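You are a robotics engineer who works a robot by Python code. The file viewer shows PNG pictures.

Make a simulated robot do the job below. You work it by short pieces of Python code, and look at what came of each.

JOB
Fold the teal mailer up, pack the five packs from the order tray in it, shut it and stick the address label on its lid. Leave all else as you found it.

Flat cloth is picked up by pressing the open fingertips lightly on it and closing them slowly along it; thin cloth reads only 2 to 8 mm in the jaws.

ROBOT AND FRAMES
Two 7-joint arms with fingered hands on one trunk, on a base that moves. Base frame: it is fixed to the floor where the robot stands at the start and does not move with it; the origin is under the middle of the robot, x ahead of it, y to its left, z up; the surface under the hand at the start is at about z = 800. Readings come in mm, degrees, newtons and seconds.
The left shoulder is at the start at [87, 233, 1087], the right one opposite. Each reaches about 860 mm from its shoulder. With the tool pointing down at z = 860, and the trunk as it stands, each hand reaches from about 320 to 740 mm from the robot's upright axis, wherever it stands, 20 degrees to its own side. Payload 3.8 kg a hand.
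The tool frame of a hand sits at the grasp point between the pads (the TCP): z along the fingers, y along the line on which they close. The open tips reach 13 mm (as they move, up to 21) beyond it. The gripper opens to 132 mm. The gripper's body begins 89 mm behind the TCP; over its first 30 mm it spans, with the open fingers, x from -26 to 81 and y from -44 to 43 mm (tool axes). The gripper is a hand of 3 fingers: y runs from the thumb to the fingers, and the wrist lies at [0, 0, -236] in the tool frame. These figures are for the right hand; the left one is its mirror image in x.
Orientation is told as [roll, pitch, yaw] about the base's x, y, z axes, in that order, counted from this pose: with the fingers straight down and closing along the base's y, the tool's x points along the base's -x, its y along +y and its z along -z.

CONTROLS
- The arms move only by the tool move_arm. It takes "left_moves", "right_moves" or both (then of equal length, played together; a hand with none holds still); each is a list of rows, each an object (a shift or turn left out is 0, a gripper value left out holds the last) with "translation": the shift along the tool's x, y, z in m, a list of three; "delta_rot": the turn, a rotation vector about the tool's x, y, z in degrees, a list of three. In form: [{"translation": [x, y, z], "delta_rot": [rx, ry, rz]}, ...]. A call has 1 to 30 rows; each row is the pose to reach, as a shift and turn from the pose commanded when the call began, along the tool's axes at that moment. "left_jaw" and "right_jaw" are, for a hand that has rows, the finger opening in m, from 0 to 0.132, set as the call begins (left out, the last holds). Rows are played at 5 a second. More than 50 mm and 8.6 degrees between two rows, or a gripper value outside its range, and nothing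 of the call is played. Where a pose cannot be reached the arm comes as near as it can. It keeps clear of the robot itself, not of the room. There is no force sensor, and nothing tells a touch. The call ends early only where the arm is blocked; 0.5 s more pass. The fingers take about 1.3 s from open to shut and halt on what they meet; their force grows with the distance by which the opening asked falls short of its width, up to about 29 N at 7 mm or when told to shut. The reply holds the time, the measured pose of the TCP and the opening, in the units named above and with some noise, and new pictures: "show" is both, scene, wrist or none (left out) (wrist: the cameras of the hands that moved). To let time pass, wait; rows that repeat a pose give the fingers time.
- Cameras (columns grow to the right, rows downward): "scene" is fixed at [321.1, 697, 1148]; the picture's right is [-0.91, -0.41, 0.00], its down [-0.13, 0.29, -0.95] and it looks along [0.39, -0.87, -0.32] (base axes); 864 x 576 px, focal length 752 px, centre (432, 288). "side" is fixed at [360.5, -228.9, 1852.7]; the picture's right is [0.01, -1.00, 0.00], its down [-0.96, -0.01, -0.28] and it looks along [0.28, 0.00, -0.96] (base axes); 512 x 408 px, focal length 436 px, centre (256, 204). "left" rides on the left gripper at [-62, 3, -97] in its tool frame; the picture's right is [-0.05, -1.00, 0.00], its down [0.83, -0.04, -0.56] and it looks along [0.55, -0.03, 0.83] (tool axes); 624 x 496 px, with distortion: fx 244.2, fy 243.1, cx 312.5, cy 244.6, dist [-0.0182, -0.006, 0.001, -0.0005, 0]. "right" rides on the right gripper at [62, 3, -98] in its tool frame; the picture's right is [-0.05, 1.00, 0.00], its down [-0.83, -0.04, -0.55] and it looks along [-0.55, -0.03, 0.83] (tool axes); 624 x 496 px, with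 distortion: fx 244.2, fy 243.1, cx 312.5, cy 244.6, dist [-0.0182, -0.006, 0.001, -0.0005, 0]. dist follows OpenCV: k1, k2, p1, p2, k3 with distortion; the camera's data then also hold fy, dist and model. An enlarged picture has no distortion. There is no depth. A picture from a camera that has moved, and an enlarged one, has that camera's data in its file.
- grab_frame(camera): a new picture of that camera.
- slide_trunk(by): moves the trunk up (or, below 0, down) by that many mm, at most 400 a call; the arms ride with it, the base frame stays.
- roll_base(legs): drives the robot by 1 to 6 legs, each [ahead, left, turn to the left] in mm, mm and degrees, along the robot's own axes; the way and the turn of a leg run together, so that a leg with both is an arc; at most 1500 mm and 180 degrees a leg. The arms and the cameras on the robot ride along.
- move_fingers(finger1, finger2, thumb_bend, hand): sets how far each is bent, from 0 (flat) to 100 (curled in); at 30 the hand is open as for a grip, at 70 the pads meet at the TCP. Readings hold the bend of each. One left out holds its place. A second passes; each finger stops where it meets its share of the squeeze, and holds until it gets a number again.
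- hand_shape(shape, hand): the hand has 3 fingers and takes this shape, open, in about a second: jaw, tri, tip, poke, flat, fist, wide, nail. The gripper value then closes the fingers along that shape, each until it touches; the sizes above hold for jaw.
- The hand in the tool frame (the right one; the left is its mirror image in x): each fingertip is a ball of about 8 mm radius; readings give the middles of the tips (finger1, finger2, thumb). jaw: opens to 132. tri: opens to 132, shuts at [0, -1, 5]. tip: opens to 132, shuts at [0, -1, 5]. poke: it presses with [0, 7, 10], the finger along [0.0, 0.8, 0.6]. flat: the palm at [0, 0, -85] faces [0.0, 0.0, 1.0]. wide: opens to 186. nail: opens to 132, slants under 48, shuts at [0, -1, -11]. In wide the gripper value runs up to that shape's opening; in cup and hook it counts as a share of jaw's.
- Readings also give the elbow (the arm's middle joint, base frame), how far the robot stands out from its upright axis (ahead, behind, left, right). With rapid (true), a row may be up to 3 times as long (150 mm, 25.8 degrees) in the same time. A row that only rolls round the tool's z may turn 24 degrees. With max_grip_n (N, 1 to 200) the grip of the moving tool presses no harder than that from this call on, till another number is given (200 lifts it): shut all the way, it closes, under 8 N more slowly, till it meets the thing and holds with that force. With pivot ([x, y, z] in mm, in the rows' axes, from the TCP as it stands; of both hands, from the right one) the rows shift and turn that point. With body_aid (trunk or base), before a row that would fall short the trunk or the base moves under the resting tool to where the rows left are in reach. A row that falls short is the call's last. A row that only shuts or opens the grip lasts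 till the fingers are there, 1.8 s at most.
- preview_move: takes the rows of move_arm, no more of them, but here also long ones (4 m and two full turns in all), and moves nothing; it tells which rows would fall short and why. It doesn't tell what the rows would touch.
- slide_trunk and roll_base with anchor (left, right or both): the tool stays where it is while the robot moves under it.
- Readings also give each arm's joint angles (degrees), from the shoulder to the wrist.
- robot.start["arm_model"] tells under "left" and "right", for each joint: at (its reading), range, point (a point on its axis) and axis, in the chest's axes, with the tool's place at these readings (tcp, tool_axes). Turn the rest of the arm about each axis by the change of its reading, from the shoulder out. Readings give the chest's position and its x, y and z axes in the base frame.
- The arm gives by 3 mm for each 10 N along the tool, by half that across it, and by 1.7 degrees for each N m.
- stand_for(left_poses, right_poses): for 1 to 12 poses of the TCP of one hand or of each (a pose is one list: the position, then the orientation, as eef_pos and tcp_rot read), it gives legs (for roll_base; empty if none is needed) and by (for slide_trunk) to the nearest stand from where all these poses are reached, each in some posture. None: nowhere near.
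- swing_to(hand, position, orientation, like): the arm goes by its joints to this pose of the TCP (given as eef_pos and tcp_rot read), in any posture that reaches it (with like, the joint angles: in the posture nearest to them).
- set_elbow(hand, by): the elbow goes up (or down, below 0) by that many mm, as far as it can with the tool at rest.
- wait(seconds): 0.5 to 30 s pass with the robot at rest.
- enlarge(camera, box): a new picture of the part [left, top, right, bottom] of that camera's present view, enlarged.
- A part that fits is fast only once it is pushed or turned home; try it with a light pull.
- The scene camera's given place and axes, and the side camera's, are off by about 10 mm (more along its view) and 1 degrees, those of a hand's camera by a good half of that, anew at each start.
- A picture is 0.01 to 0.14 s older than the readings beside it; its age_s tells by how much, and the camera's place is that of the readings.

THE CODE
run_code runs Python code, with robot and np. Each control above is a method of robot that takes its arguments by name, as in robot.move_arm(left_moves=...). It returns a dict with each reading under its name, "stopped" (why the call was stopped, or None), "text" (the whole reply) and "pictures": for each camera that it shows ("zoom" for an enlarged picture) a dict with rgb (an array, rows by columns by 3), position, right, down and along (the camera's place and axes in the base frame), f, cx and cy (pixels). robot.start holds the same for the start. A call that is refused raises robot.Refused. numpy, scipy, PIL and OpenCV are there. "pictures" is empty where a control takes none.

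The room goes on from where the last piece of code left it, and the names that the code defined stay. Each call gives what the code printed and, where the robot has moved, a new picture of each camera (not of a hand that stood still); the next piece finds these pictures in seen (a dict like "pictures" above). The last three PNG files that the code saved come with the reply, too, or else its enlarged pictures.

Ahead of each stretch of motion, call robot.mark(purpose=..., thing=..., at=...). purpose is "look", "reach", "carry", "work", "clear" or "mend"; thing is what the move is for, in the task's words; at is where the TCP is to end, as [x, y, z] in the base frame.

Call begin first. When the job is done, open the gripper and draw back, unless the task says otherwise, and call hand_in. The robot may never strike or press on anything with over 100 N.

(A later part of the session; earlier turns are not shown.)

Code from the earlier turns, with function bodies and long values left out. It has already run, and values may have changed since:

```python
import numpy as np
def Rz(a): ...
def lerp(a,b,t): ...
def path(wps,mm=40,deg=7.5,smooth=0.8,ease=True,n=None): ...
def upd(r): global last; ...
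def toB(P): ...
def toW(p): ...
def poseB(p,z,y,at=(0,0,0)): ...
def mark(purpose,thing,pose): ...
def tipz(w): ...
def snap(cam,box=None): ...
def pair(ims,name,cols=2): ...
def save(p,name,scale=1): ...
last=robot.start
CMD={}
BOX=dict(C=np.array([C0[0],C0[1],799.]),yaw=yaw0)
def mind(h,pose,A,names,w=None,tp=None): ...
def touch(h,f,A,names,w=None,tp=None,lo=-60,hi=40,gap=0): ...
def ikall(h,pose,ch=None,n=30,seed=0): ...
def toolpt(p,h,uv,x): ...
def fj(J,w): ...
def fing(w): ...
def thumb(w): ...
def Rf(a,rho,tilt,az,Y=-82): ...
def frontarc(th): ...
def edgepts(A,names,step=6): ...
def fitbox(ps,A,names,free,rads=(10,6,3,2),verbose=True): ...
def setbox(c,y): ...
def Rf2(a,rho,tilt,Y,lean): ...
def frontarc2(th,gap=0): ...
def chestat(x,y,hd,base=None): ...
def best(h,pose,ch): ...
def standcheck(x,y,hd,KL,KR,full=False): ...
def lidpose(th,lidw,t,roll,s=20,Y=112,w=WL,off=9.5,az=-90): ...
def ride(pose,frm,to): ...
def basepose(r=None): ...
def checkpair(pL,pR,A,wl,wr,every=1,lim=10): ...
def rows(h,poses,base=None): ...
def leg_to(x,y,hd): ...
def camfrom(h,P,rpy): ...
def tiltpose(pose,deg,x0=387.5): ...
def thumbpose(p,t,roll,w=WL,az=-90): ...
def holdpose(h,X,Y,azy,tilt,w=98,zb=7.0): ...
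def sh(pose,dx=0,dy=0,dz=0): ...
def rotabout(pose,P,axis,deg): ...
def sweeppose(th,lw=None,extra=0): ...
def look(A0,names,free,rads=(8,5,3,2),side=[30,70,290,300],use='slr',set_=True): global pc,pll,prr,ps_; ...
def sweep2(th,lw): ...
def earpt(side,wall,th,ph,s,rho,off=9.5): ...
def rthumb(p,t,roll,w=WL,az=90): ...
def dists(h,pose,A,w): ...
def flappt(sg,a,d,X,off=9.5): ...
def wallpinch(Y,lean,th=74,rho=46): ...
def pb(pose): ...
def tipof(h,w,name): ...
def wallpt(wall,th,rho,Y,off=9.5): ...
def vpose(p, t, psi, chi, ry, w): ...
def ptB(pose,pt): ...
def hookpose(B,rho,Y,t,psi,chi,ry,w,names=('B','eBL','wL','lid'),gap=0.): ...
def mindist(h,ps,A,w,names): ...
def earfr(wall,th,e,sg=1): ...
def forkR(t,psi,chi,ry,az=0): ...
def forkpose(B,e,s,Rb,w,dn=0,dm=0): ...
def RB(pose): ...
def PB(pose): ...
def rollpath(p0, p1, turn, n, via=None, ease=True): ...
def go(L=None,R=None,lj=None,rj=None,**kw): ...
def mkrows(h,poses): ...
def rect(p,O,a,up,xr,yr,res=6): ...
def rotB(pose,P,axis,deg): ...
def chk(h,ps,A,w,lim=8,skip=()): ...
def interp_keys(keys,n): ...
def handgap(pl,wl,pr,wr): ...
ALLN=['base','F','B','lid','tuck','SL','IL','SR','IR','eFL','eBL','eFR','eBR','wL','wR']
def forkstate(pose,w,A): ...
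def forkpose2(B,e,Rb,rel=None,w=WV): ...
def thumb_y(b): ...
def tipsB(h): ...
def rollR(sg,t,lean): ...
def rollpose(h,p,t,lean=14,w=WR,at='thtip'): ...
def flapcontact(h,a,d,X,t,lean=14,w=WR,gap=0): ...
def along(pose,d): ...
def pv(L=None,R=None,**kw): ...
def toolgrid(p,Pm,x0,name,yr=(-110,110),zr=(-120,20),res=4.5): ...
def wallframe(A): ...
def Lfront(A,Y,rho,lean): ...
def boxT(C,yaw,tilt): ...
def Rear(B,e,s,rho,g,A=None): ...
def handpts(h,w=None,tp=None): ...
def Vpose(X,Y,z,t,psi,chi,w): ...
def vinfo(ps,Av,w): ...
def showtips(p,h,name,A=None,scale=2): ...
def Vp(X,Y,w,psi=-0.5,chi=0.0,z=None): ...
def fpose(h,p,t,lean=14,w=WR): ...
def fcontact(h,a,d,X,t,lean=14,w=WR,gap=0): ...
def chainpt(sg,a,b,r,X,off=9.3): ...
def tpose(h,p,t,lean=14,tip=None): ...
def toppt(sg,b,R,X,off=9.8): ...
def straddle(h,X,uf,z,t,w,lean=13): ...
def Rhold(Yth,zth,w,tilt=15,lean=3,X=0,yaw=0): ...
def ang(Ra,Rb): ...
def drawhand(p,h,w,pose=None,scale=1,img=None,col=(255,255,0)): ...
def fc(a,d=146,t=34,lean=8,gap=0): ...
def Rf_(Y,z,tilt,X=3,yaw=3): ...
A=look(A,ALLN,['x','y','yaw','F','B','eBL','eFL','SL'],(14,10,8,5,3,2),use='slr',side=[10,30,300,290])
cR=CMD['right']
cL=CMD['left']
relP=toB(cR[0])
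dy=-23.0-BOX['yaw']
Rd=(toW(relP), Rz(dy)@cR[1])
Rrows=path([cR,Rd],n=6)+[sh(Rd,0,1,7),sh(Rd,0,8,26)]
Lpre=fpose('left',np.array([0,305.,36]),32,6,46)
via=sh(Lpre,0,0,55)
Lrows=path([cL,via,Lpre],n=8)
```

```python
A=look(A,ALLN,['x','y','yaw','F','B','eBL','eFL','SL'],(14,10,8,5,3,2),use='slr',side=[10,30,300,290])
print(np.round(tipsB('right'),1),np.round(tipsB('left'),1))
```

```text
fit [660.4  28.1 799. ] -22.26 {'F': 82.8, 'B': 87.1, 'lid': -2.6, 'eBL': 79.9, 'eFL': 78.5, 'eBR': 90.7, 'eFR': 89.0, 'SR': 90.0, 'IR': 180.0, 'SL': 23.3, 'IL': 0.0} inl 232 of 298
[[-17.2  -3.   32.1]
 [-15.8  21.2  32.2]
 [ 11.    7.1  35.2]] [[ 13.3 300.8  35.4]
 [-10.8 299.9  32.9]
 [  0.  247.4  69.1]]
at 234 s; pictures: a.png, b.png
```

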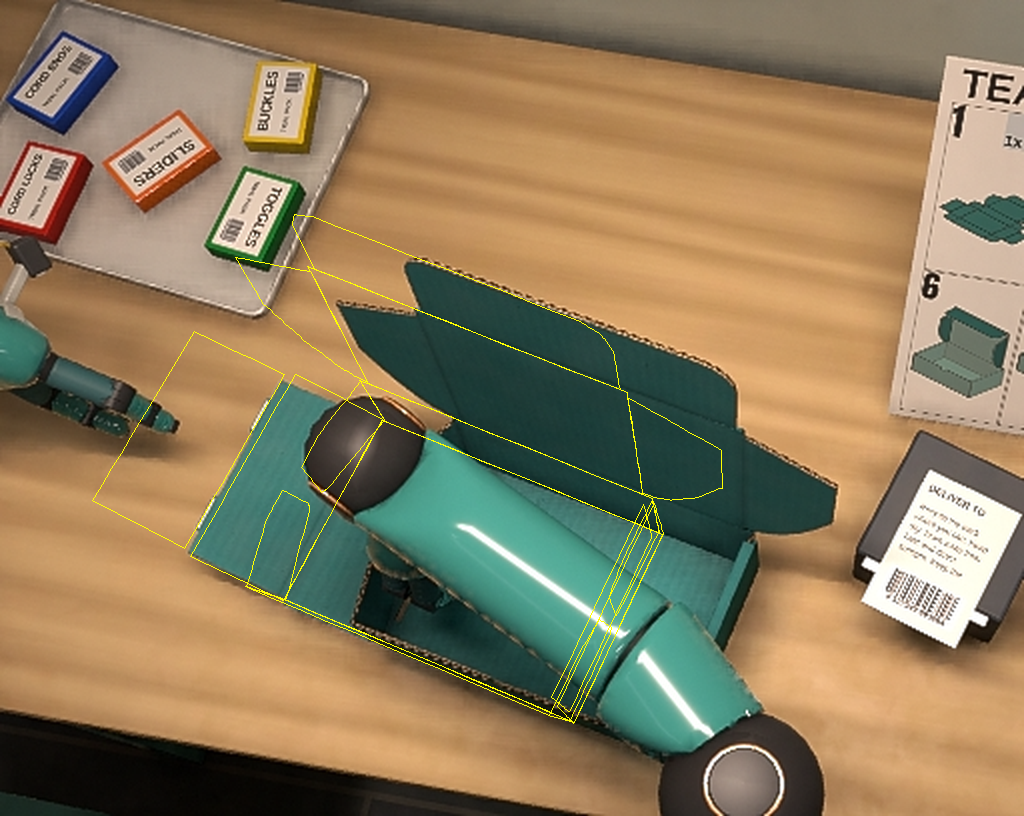

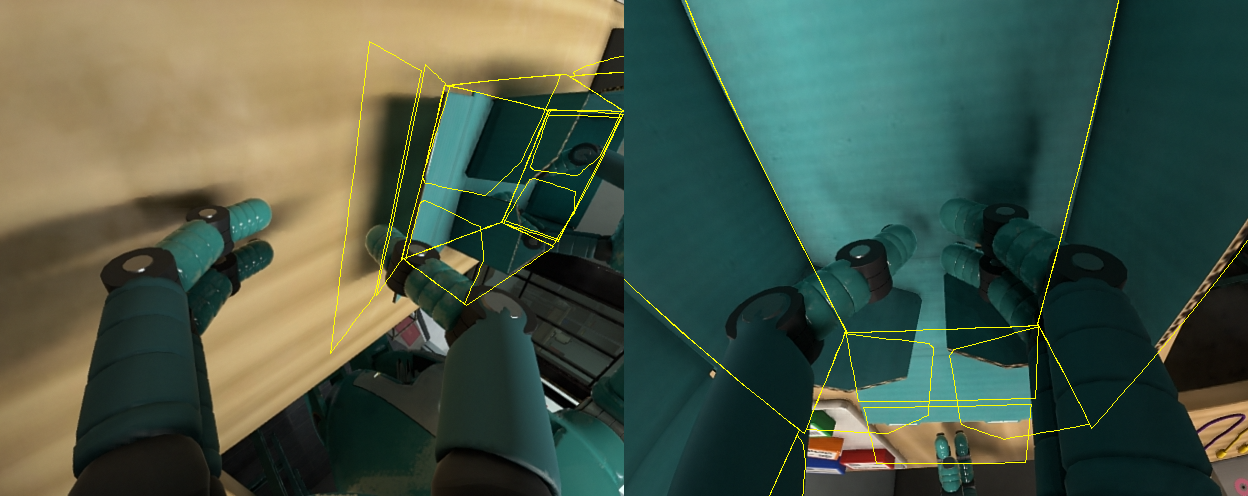

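```python
setbox(np.array([629.3,-47.5,799.]),-20.9)
A.update(eBL=68,eFL=82,SL=18.5,F=88,B=86.8)
A=look(A,ALLN,['x','y','yaw','F','B','eBL','eFL','SL'],(8,5,3,2),use='slr',side=[10,30,300,290])
print(np.round(tipsB('right'),1),np.round(tipsB('left'),1))
```

```text
fit [629.3 -47.7 799. ] -20.91 {'F': 87.7, 'B': 86.9, 'lid': -2.6, 'eBL': 65.9, 'eFL': 77.7, 'eBR': 90.7, 'eFR': 89.0, 'SR': 90.0, 'IR': 180.0, 'SL': 18.0, 'IL': 0.0} inl 489 of 598
[[-15.3  79.3  32.1]
 [-13.3 103.5  32.2]
 [ 13.2  88.7  35.2]] [[ 22.3 382.3  35.4]
 [ -1.7 382.   32.9]
 [  7.8 329.3  69.1]]
at 234 s; pictures: a.png, b.png
```

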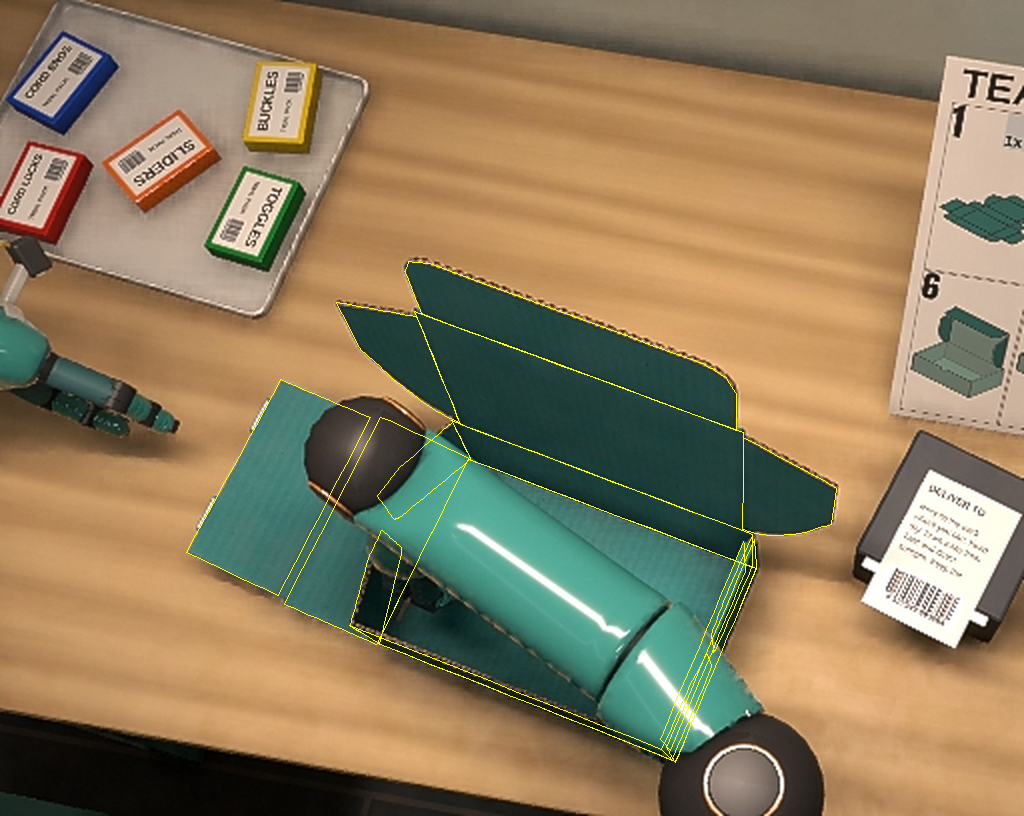

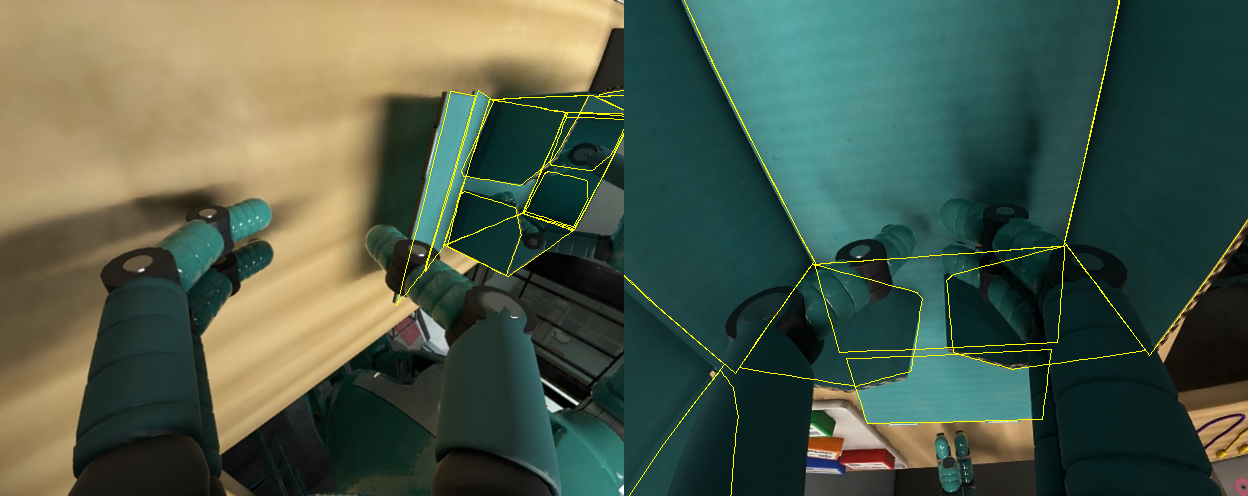

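```python
cR=CMD['right']; cL=CMD['left']
Rtop=Rhold(66,58,90,20,X=8,yaw=3)
Rlow=Rhold(68,22,90,20,X=8,yaw=3)
Rland=Rhold(59,8.0,90,20,X=8,yaw=3)
for q in (Rtop,Rlow,Rland): print(np.round([ptB(q,tipof('right',90,n)) for n in ('f1tip','f2tip','thtip')],1).tolist())
Rup=sh(cR,0,-6,52)
s_,an_=rollpath(Rup,Rtop,+1,8); print(an_)
s_=[sh(q,0,0,10*np.sin(np.pi*(i+1)/8)) for i,q in enumerate(s_)]
Rrows=[lerp(cR,Rup,.35),lerp(cR,Rup,.8)]+s_+path([Rtop,Rlow,Rland],n=5)
for i,q in enumerate(Rrows): print(i,chk('right',[q],A,90,8))
q0=fc(18,143,31,6,gap=5)
Lrows=path([cL,sh(q0,0,25,-2),q0],n=len(Rrows))
print(chk('left',Lrows,A,46,8), pv(L=Lrows,R=Rrows))
# final hold
nail=np.array([0,-61.5,10.])
Pn=ptB(Rland,tipof('right',90,'thtip'))+np.array([0,-3,-8.])
Rt=rotB(Rland,Pn,np.array([1,0,0.]),15); print(pb(Rt), pb(Rland))
P_,N_=handpts('right',6)
m=np.array([not n.startswith('th') for n in N_])
for name,pose in (('20',Rland),('35',Rt)):
    PBx=np.array([ptB(sh(pose,0,0,5),q[:3]) for q in P_[m]]); rad=P_[m,3]
    print(name,np.round(PBx[0]))
    for a in (70,80,85,88):
        n_=np.array([0,-np.sin(np.radians(a)),np.cos(np.radians(a))])
        d_=(PBx-np.array([0,126,1.5]))@n_-rad-1.5
        i=np.argmin(d_); print(' ',a,round(d_[i],1),np.array(N_)[m][i],np.round(PBx[i]))
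for a,t in ((60,39),(75,42),(86,45)):
    q=fc(a,143,t,9); print(a,chk('left',[q],dict(A,SL=a,eBL=110,eFL=110),46,20),round(handgap(q,46,Rt,6)))
```

```text
[[-9.2, 167.7, 92.8], [14.7, 168.5, 94.0], [8.0, 66.0, 58.0]]
[[-9.2, 169.7, 56.8], [14.7, 170.5, 58.0], [8.0, 68.0, 22.0]]
[[-9.2, 160.7, 42.8], [14.7, 161.5, 44.0], [8.0, 59.0, 8.0]]
84.81348076593989
0 {'F': (7.2, 0)}
1 {}
2 {}
3 {}
4 {}
5 {}
6 {}
7 {}
8 {}
9 {}
10 {}
11 {'eBL': (7.9, 0)}
12 {'eBL': (0.9, 0)}
13 {'base': (2.0, 0), 'eBL': (-1.3, 0), 'table': (5.0, 0)}
14 {'base': (-3.0, 0), 'eBL': (-2.5, 0), 'table': (-1.5, 0)}
{'IL': (5.0, 14)} every row is in reach
P[ 5.2 99.5 43.2] x[-1.   -0.02 -0.06] y[-0.05  0.82  0.57] z[ 0.03  0.57 -0.82] P[  5.2 109.1  30.5] x[-1.   -0.03 -0.05] y[-0.05  0.94  0.34] z[ 0.03  0.34 -0.94]
20 [ -7. 121.  34.]
  70 2.2 f2m [ 15. 132.  58.]
  80 -7.7 f2m [ 15. 132.  58.]
  85 -14.5 f2p [ 13. 135.  93.]
  88 -19.3 f2p [ 13. 135.  93.]
35 [ -7. 111.  50.]
  70 18.8 f1nail [ -7. 118.  44.]
  80 11.6 f2m [ 15. 115.  76.]
  85 5.2 f2m [ 15. 115.  76.]
  88 1.4 f2m [ 15. 115.  76.]
60 {'IL': (-0.0, 0)} 54
75 {'IL': (-0.0, 0)} 46
86 {'IL': (-0.0, 0)} 30
at 234 s; pictures: scene, side
```

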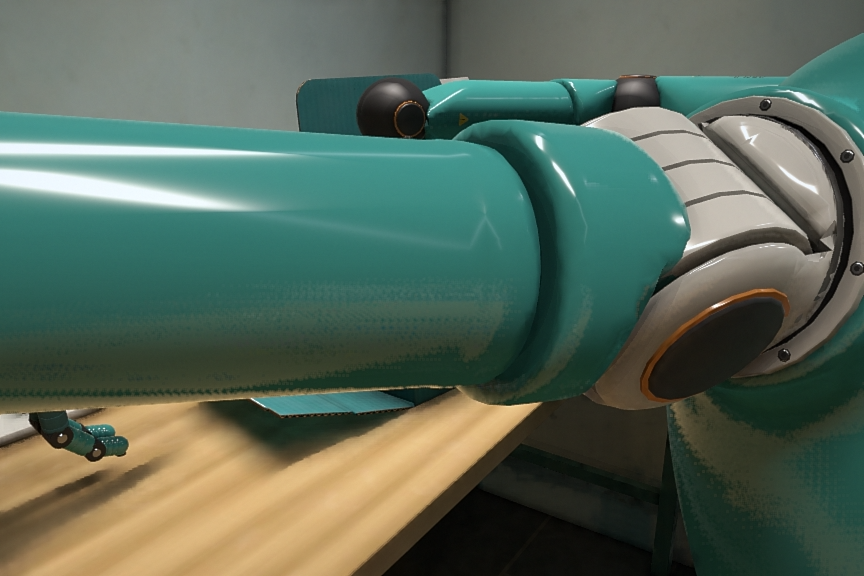

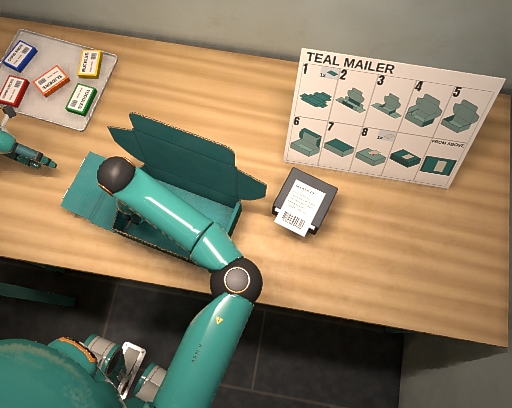

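```python
Rtop=Rhold(69,58,90,20,X=8,yaw=3)
Rlow=Rhold(72,20,90,20,X=8,yaw=3)
s_,an_=rollpath(Rup,Rtop,+1,8)
s_=[sh(q,0,0,10*np.sin(np.pi*(i+1)/8)) for i,q in enumerate(s_)]
Rrows=[lerp(cR,Rup,.35),lerp(cR,Rup,.8)]+s_+path([Rtop,Rlow,Rland],n=5)
Lrows=path([cL,sh(q0,0,25,-2),q0],n=len(Rrows))
mark('mend','left ears of the mailer (fold them in again)',Rland)
go(L=Lrows,R=Rrows,rj=90,rapid=True)
print(np.round(tipsB('right'),1).tolist(),np.round(tipsB('left'),1).tolist())
mark('work','left ears of the mailer (fold them in)',CMD['right'])
r_=robot.move_fingers(finger1=69,finger2=69,hand='right'); upd(r_)
print(last['right_fingertips'],last['right_bend'])
print(np.round(tipsB('right'),1).tolist())
```

```text
[[-9.8, 162.3, 46.5], [14.6, 163.0, 47.7], [7.5, 65.1, 14.7]] [[12.7, 267.0, 28.9], [-11.3, 265.8, 26.4], [-0.0, 212.8, 61.7]]
[[11.9, 9.5, 5.5], [-11.9, 8.1, 5.2], [0.0, -51.0, 4.7]] [70.0, 70.0, 46.0]
[[-7.3, 121.4, 32.8], [16.5, 120.8, 33.9], [7.5, 64.6, 14.2]]
at 239 s; pictures: scene, right, left, side
```

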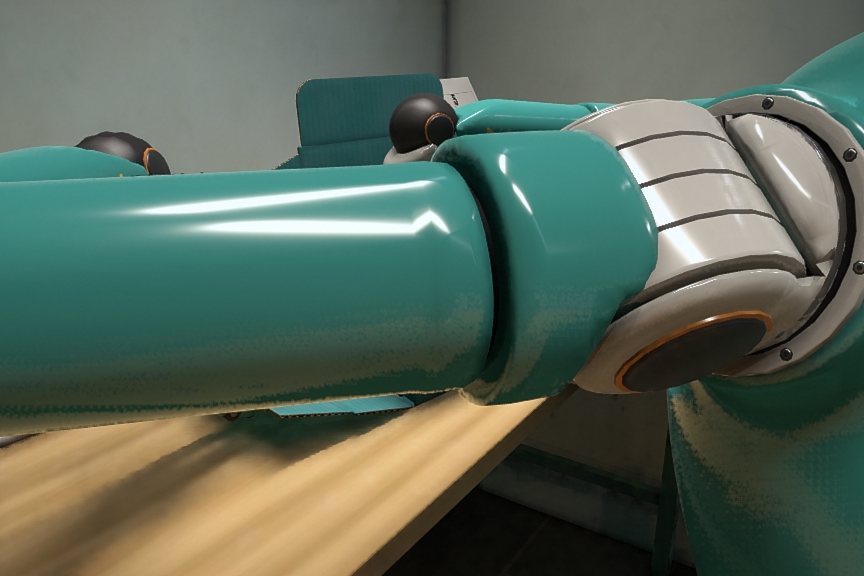

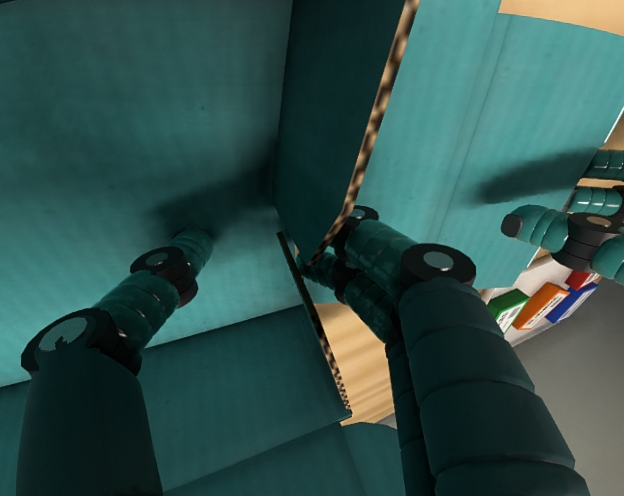

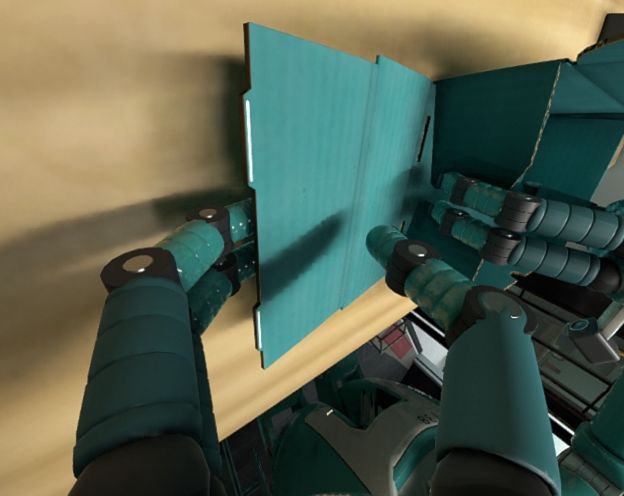

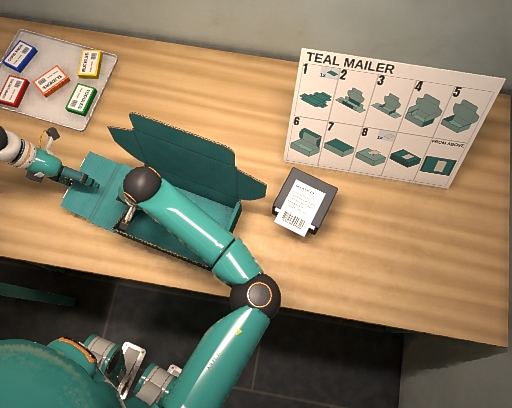

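```python
A.update(eBL=98,eFL=98)
A=look(A,ALLN,['x','y','yaw','eBL','eFL','SL'],(12,8,5,3,2),use='slr',side=[10,30,300,290])
print(np.round(tipsB('right'),1),np.round(tipsB('left'),1))
```

```text
fit [629.1 -47.8 799. ] -20.91 {'F': 87.7, 'B': 86.9, 'lid': -2.6, 'eBL': 105.7, 'eFL': 105.5, 'eBR': 90.7, 'eFR': 89.0, 'SR': 90.0, 'IR': 180.0, 'SL': 17.5, 'IL': 0.0} inl 487 of 632
[[ -7.2 121.6  32.8]
 [ 16.6 121.   33.9]
 [  7.6  64.7  14.2]] [[ 12.8 267.4  29.1]
 [-11.3 266.2  26.6]
 [  0.  213.3  62. ]]
at 239 s; pictures: a.png, b.png
```

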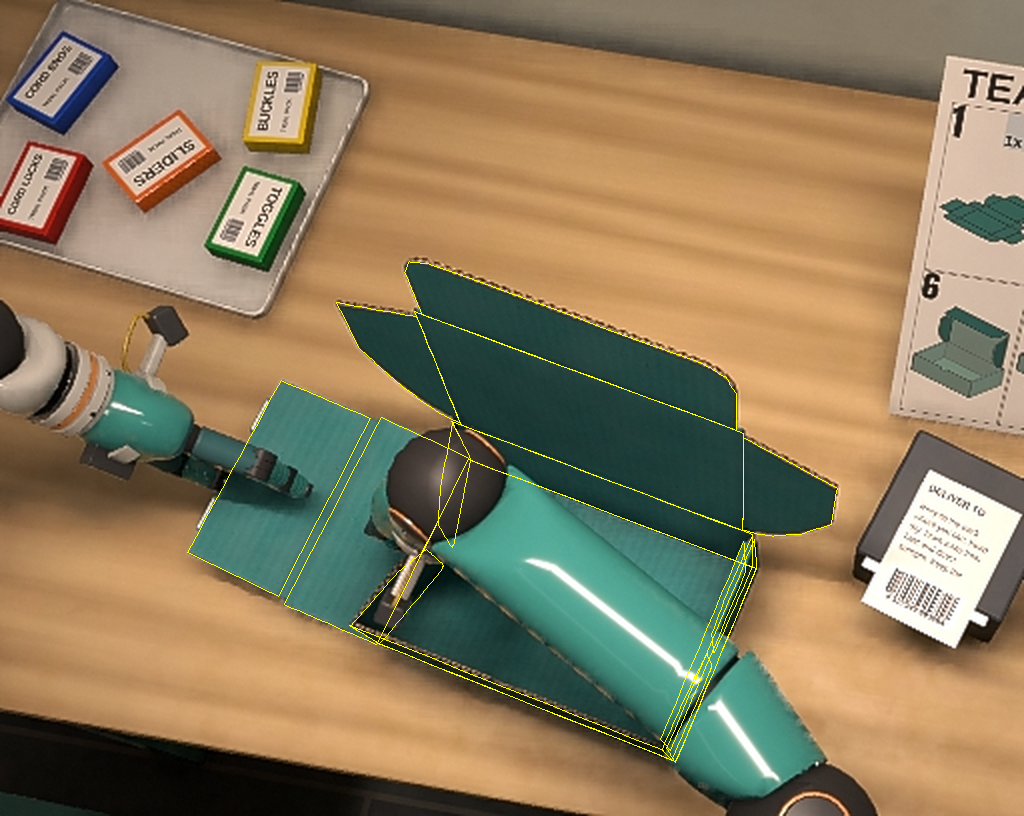

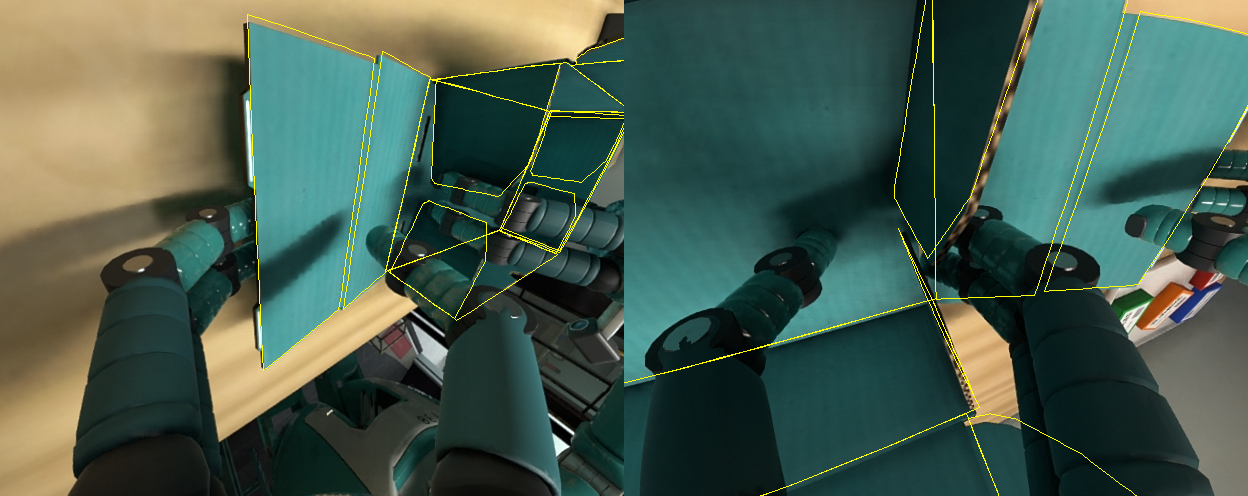

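```python
cR=CMD['right']
Pn=ptB(cR,np.array([0,-51,4.7]))+np.array([0,0,-4.])
Rt=rotB(cR,Pn,np.array([1,0,0.]),15)
keys=[(19,31,6),(24,32,6),(31,34,6),(39,35,6),(47,37,7),(55,38,7),(63,40,8),(70,41,8),(77,43,9),(82,44,9),(86,45,9),(87,45,9)]
Lrows=[fc(a,143,t,l) for a,t,l in keys]
Rrows=[rotB(cR,Pn,np.array([1,0,0.]),15*min(1,max(0,(i)/6.))) for i in range(len(keys))]
print(pv(L=Lrows,R=Rrows),[round(handgap(a,46,b,6)) for a,b in zip(Lrows,Rrows)])
mark('work','left side flap of the mailer (fold it upright)',Lrows[-1])
go(L=Lrows,R=Rrows)
print(np.round(tipsB('right'),1).tolist(),np.round(tipsB('left'),1).tolist())
A.update(SL=86,eBL=112,eFL=112)
A=look(A,ALLN,['x','y','yaw','eBL','eFL','SL'],(10,8,5,3,2),use='slr',side=[10,30,300,290])
```

```text
every row is in reach [59, 57, 54, 52, 52, 53, 56, 52, 43, 36, 30, 29]
[[-8.9, 108.6, 47.5], [15.1, 111.2, 49.6], [6.8, 60.9, 13.9]] [[11.7, 144.5, 143.4], [-12.8, 142.7, 141.2], [-1.0, 99.5, 187.9]]
fit [628.  -48.7 799. ] -20.95 {'F': 87.7, 'B': 86.9, 'lid': -2.6, 'eBL': 106.9, 'eFL': 104.3, 'eBR': 90.7, 'eFR': 89.0, 'SR': 90.0, 'IR': 180.0, 'SL': 87.1, 'IL': 0.0} inl 442 of 592
at 243 s; pictures: scene, right, left, side, a.png, b.png
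```

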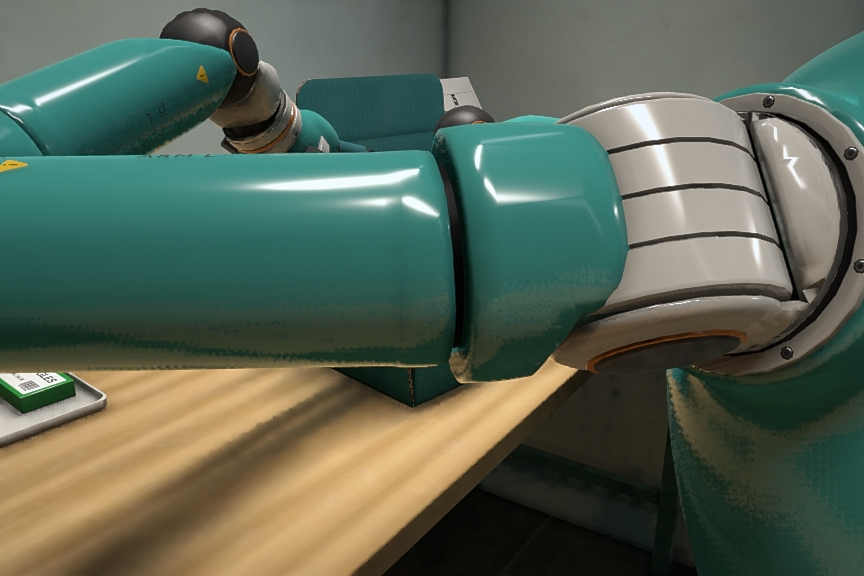

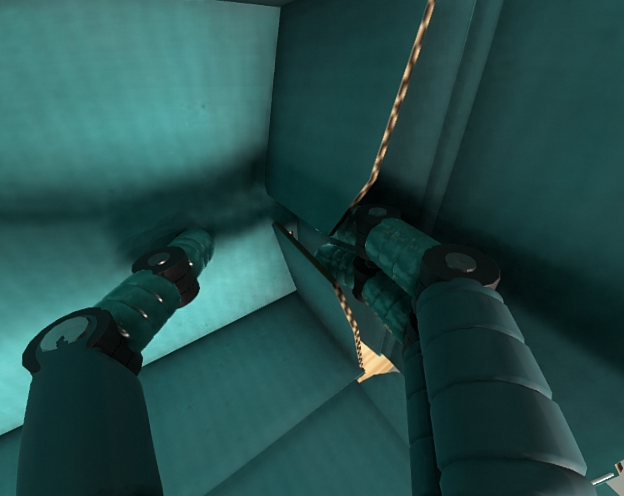

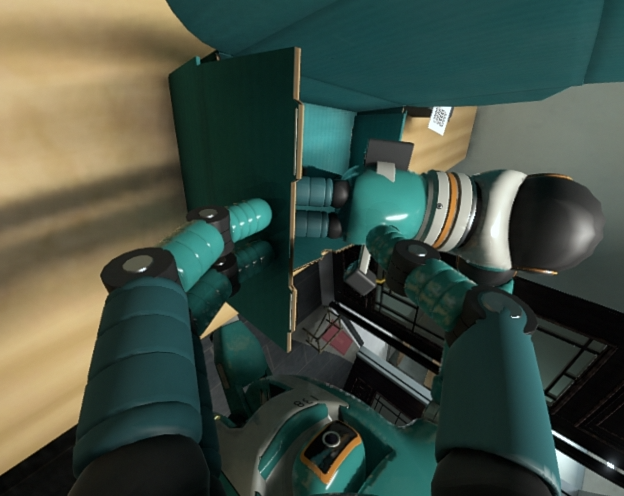

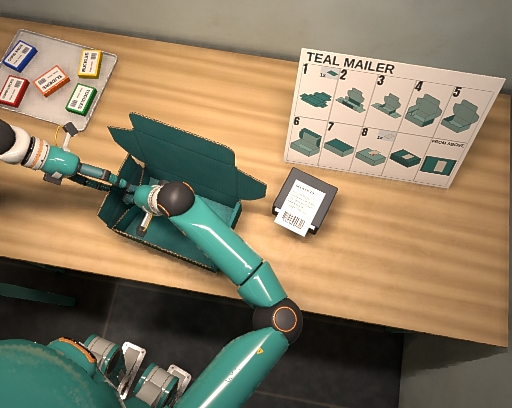

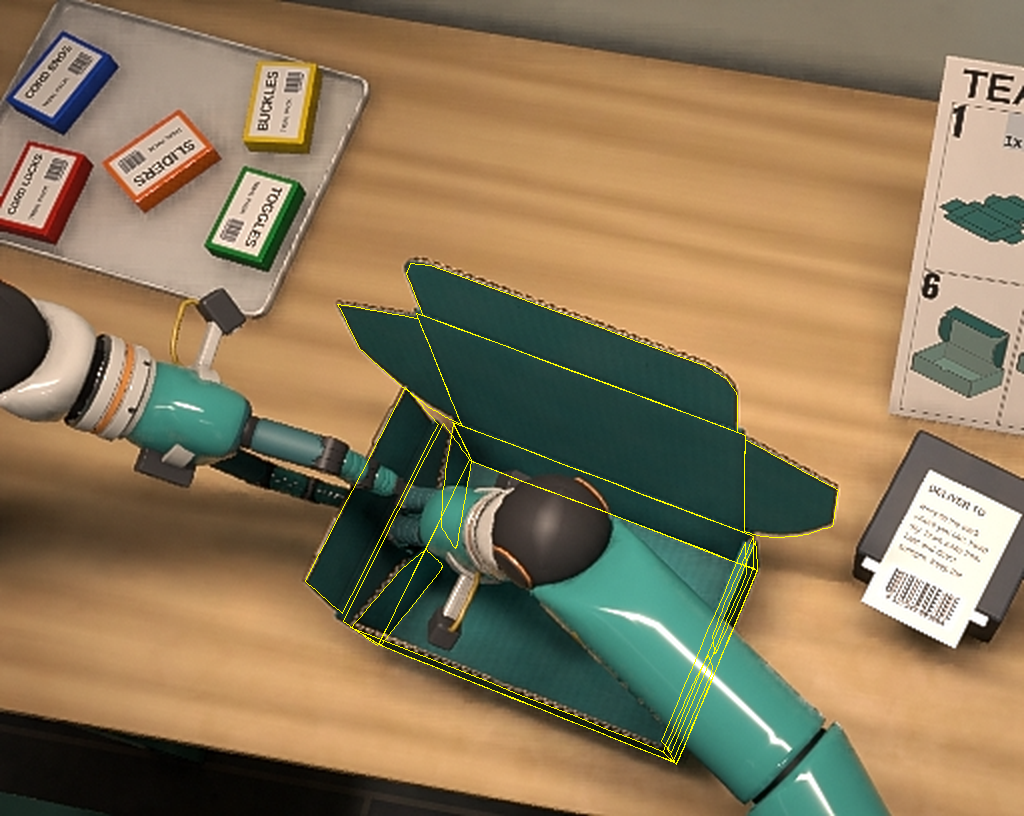

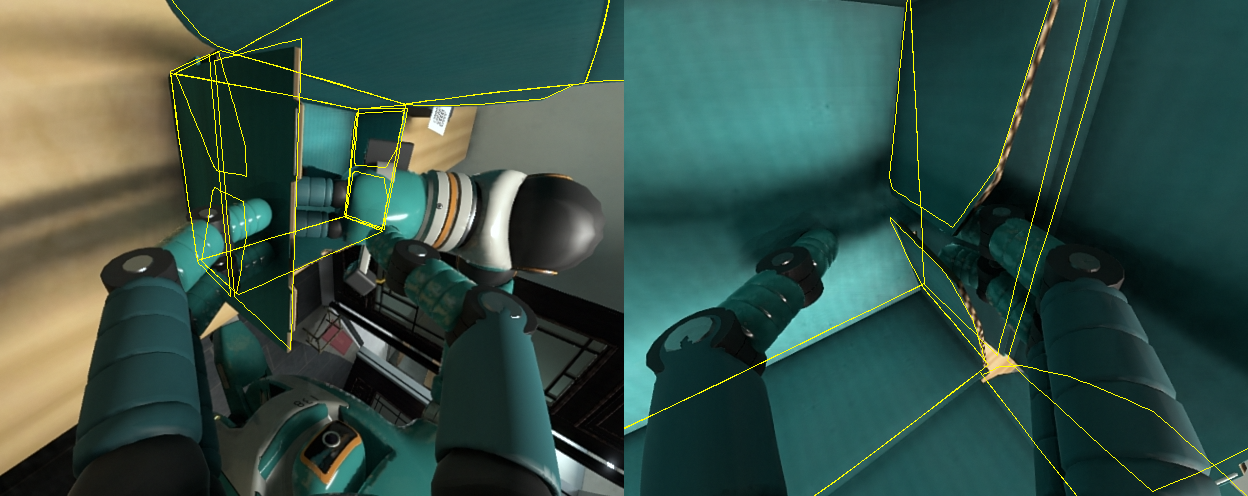

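```python
def tc(a,d,t,lean=10,w=46,gap=0): return flapcontact('left',a,d,0,t,lean,w,gap)
for a,d,t in ((38,152,52),(42,150,52),(42,145,56),(48,148,50),(55,145,46),(63,141,42)):
    q,o=tc(a,d,t)
    P_,N_=handpts('left',46); PBx=np.array([ptB(q,x[:3]) for x in P_])
    print(a,d,t,round(o,1),np.round(ptB(q,tipof('left',46,'thtip')),1),np.round(ptB(q,tipof('left',46,'f1tip')),1),chk('left',[q],dict(A,SL=a),46,25), dists('left',q,dict(A,SL=a),46).get('IL') if isinstance(dists('left',q,dict(A,SL=a),46),dict) else '')
print(np.round(chainpt(1,63,9,58,0),1),np.round(chainpt(1,90,31,53,0),1),np.round(toppt(1,33,42,0),1),np.round(toppt(1,90,31.5,0),1))
```

```text
38 152 52 11.0 [  0.  252.5  86.4] [ 12.  291.5  37.9] {'IL': (0.0, 0)} 0.0022053330572138208
42 150 52 10.8 [ -0.  244.7  93.8] [ 12.  283.6  45.3] {'IL': (-0.0, 0)} -0.003595248357157743
42 145 56 11.3 [  0.  241.3  90.1] [ 12.  276.8  39. ] {'IL': (-0.0, 0)} -0.012527647275593523
48 148 50 10.7 [ -0.  233.  104.4] [ 12.  273.6  57.2] {'IL': (0.0, 0)} 0.010770728416046538
55 145 46 10.7 [  0.  218.  114.1] [ 12.  261.8  69.9] {'IL': (-0.0, 0)} -0.01594425159877666
63 141 42 10.9 [ -0.  199.7 122.2] [ 12.  246.5  81.1] {'IL': (0.0, 0)} 0.015597052905175435
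[  0.  189.5 127.1] [  0.  104.9 133.5] [  0.  111.3 117.4] [ 0.  94.5 86.6]
at 243 s; pictures: none, as the robot has not moved
```

```python
def polar(rho,th): return np.array([0,126+rho*np.cos(np.radians(th)),1.5+rho*np.sin(np.radians(th))])
def thp(rho,th,t,lean=10,w=46): return rollpose('left',polar(rho,th),t,lean,w)
Lrows=[fc(a,143,t,l) for a,t,l in ((82,44,9),(73,42,9),(63,41,8),(53,40,8),(45,40,8),(39,41,8))]+[fc(35,153,43,8),thp(163,53,45,9),thp(178,47,47,10),thp(182,41,49,10)]
for q in Lrows[5:]: print(np.round(ptB(q,tipof('left',46,'thtip')),0),np.round(ptB(q,tipof('left',46,'f1tip')),0),[chk('left',[q],dict(A,SL=a),46,10) for a in (36,40,45)])
print(pv(L=Lrows))
mark('work','left side wall of the mailer (ease it back to change grip)',Lrows[-1])
go(L=Lrows)
A.update(SL=40)
A=look(A,ALLN,['x','y','yaw','eBL','eFL','SL'],(14,10,8,5,3,2),use='slr',side=[10,30,300,290])
```

```text
[ -0. 197. 126.] [ 12. 244.  85.] [{'IL': (-7.6, 0)}, {'IL': (2.5, 0)}, {}]
[ -0. 212. 125.] [ 12. 258.  82.] [{'IL': (2.7, 0)}, {}, {}]
[  0. 224. 132.] [ 12. 269.  88.] [{'IL': (6.5, 0)}, {}, {}]
[  0. 247. 132.] [ 12. 290.  87.] [{}, {}, {}]
[ -0. 263. 121.] [ 12. 305.  74.] [{}, {}, {}]
every row is in reach
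fit [629.6 -46.8 799. ] -21.11 {'F': 87.7, 'B': 86.9, 'lid': -2.6, 'eBL': 110.1, 'eFL': 109.3, 'eBR': 90.7, 'eFR': 89.0, 'SR': 90.0, 'IR': 180.0, 'SL': 41.0, 'IL': 0.0} inl 553 of 687
at 246 s; pictures: scene, left, side, a.png, b.png
```

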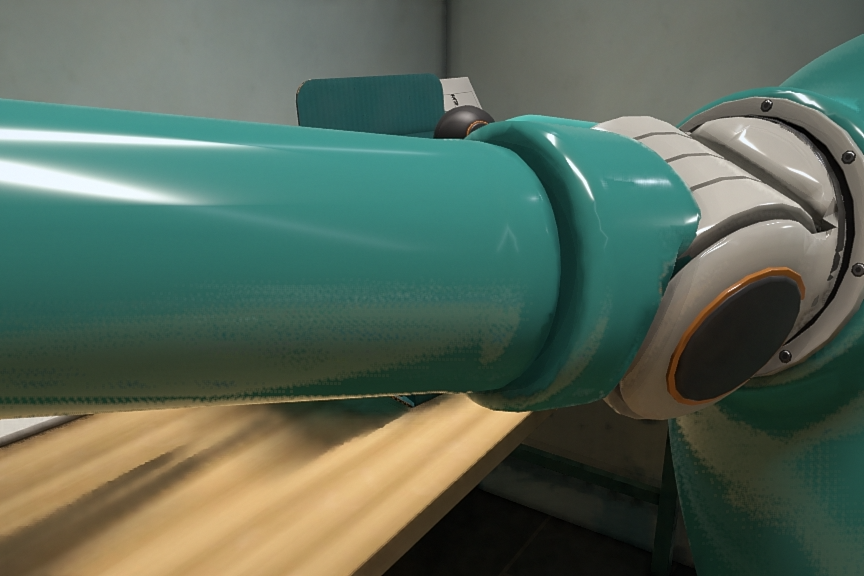

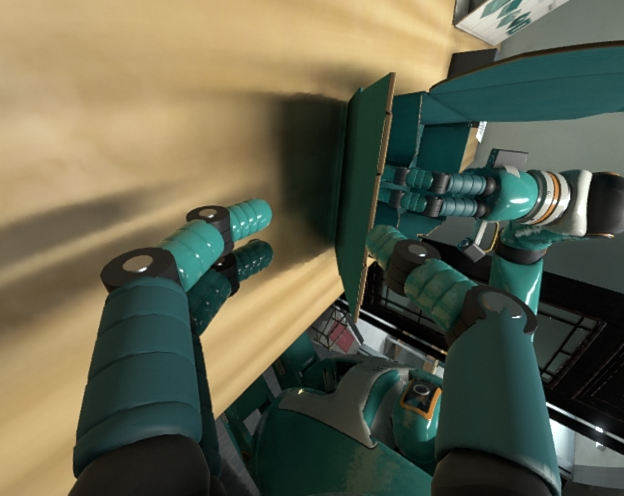

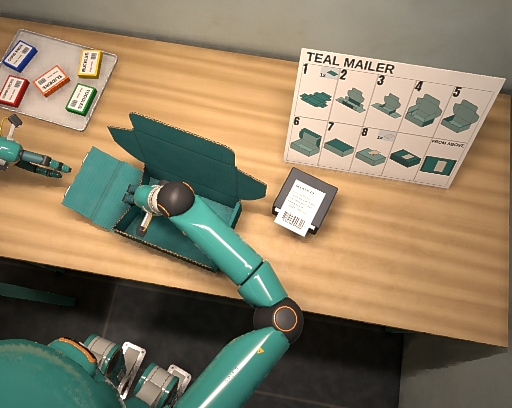

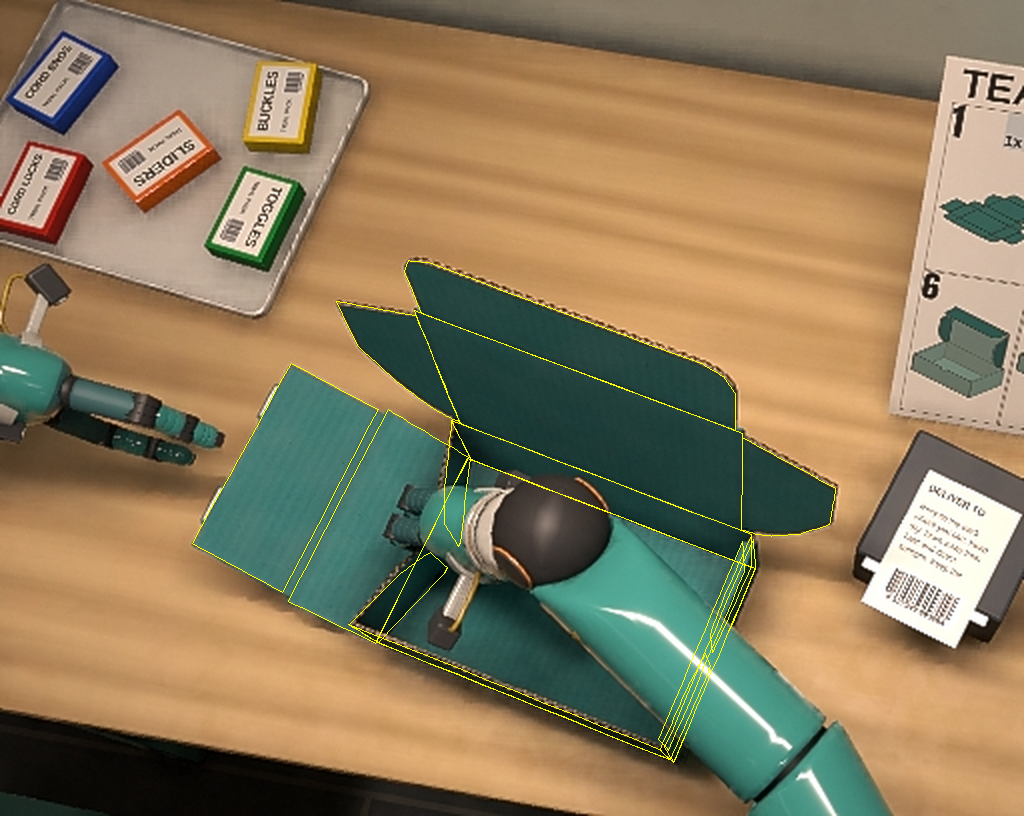

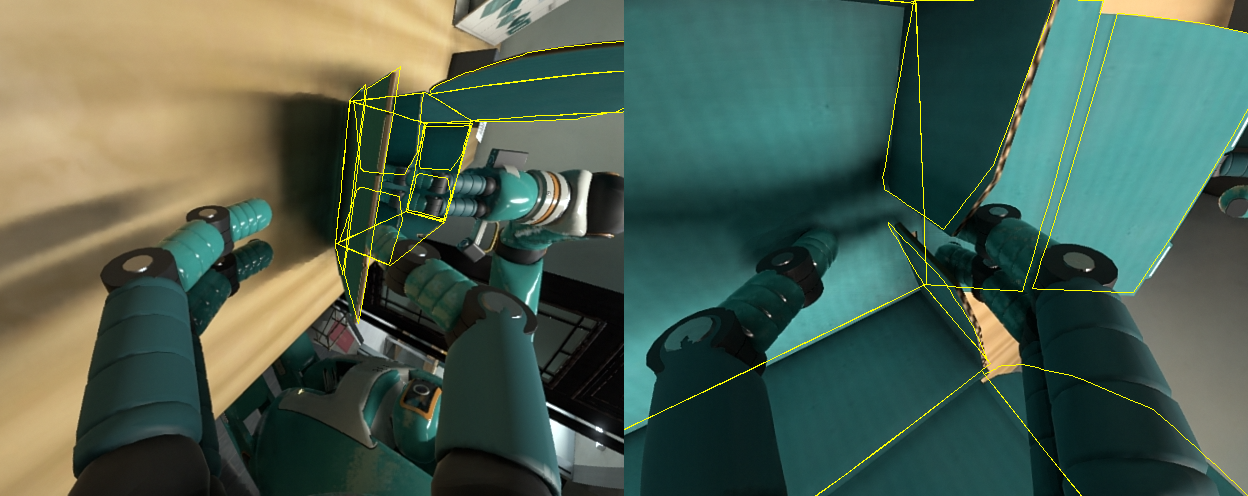

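```python
qs=tc(41,148,52,10,46,gap=1.5)[0]
Lrows=[thp(178,34.5,51),thp(165,32.5,52),lerp(thp(153,34.5,52),qs,0.3),qs]
print([chk('left',[q],A,46,10) for q in Lrows])
cR=CMD['right']
Rout=[cR,sh(cR,0,1,3),sh(cR,0,1,14),sh(cR,0,-4,30)]
A2=dict(A,eBL=84,eFL=84)
print([chk('right',[q],A2,83,10) for q in Rout],[round(handgap(qs,46,q,83)) for q in Rout])
Rpress=poseB(np.array([0,-35,13.]),np.array([0.02,0.05,-1]),np.array([-1,0,0]))
Rabove=poseB(np.array([0,-28,55.]),np.array([0.02,0.08,-1]),np.array([-1,0.15,0]))
s_,an_=rollpath(Rout[-1],Rabove,-1,7); print(an_)
s_=[sh(q,0,0,10*np.sin(np.pi*(i+1)/7)) for i,q in enumerate(s_)]
print([chk('right',[q],A2,w,10) for q,w in zip(s_,(83,70,50,30,20,10,10))])
R2=s_+[lerp(Rabove,Rpress,.5),lerp(Rabove,Rpress,.85),Rpress]
print(pv(R=Rout+R2),pv(L=Lrows))
mark('reach','left side wall of the mailer',qs)
go(L=Lrows)
mark('clear','left ears of the mailer',Rout[-1])
go(R=Rout,rj=83)
print(np.round(tipsB('right'),1).tolist())
```

```text
[{}, {}, {'IL': (5.2, 0)}, {'IL': (1.5, 0)}]
[{'base': (-2.4, 0), 'eFL': (3.2, 0), 'eBL': (4.0, 0), 'table': (-1.6, 0)}, {'base': (-1.6, 0), 'eFL': (4.9, 0), 'eBL': (5.5, 0), 'table': (1.4, 0)}, {'base': (9.4, 0)}, {}] [86, 84, 82, 86]
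-79.32467966979357
[{}, {}, {}, {}, {}, {}, {}]
every row is in reach every row is in reach
[[-9.4, 139.4, 94.3], [13.8, 139.2, 94.6], [7.2, 55.9, 37.5]]
at 249 s; pictures: scene, right, left, side
```

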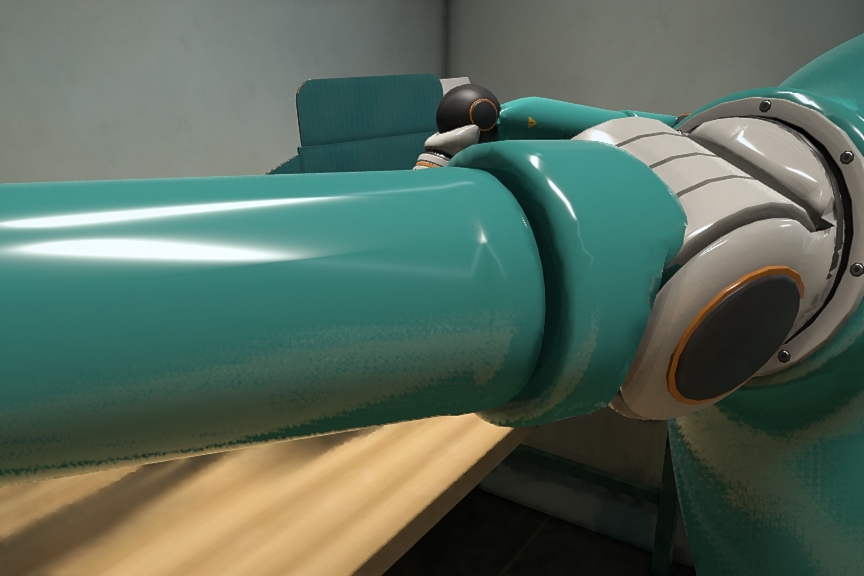

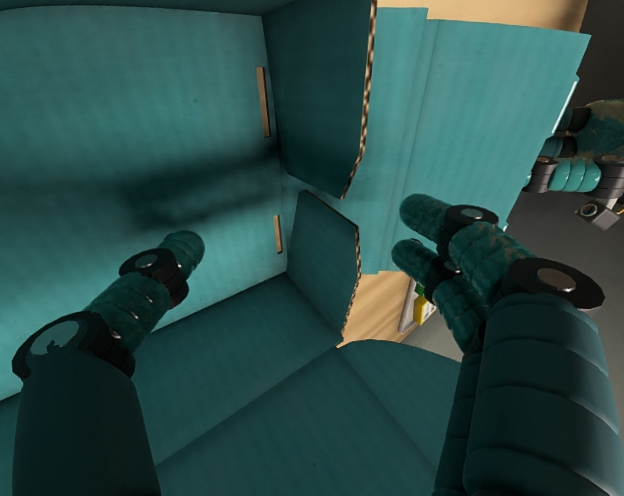

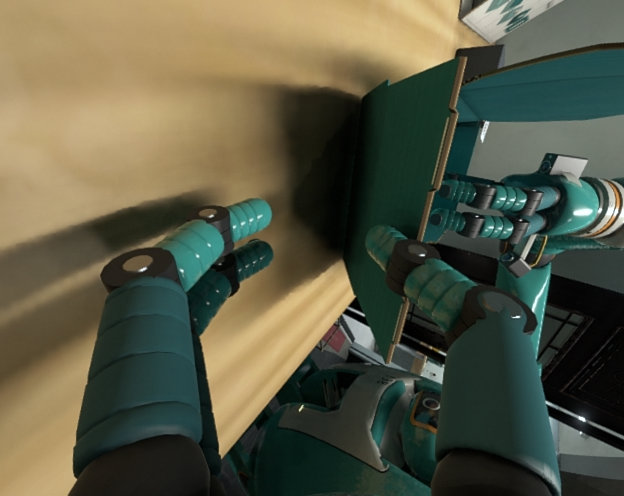

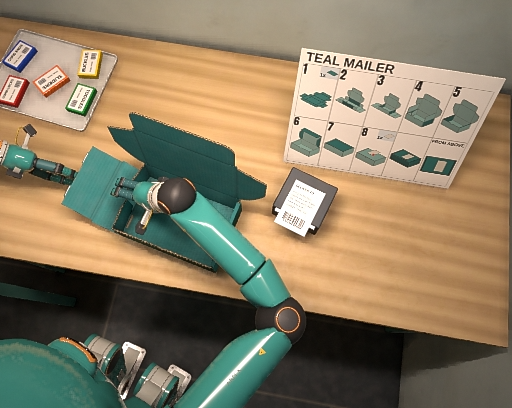

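```python
A.update(eBL=84,eFL=84)
A=look(A,ALLN,['x','y','yaw','eBL','eFL','SL','B','F'],(14,10,8,5,3,2),use='slr',side=[10,30,300,290])
print(np.round(tipsB('right'),1).tolist(),np.round(tipsB('left'),1).tolist())
```

```text
fit [630.  -47.7 799. ] -20.86 {'F': 87.1, 'B': 86.9, 'lid': -2.6, 'eBL': 82.2, 'eFL': 91.7, 'eBR': 90.7, 'eFR': 89.0, 'SR': 90.0, 'IR': 180.0, 'SL': 40.7, 'IL': 0.0} inl 515 of 613
[[-9.5, 140.1, 94.3], [13.7, 139.8, 94.6], [6.8, 56.6, 37.5]] [[13.0, 285.4, 37.7], [-11.6, 283.1, 35.5], [0.2, 245.7, 87.0]]
at 249 s; pictures: a.png, b.png
```

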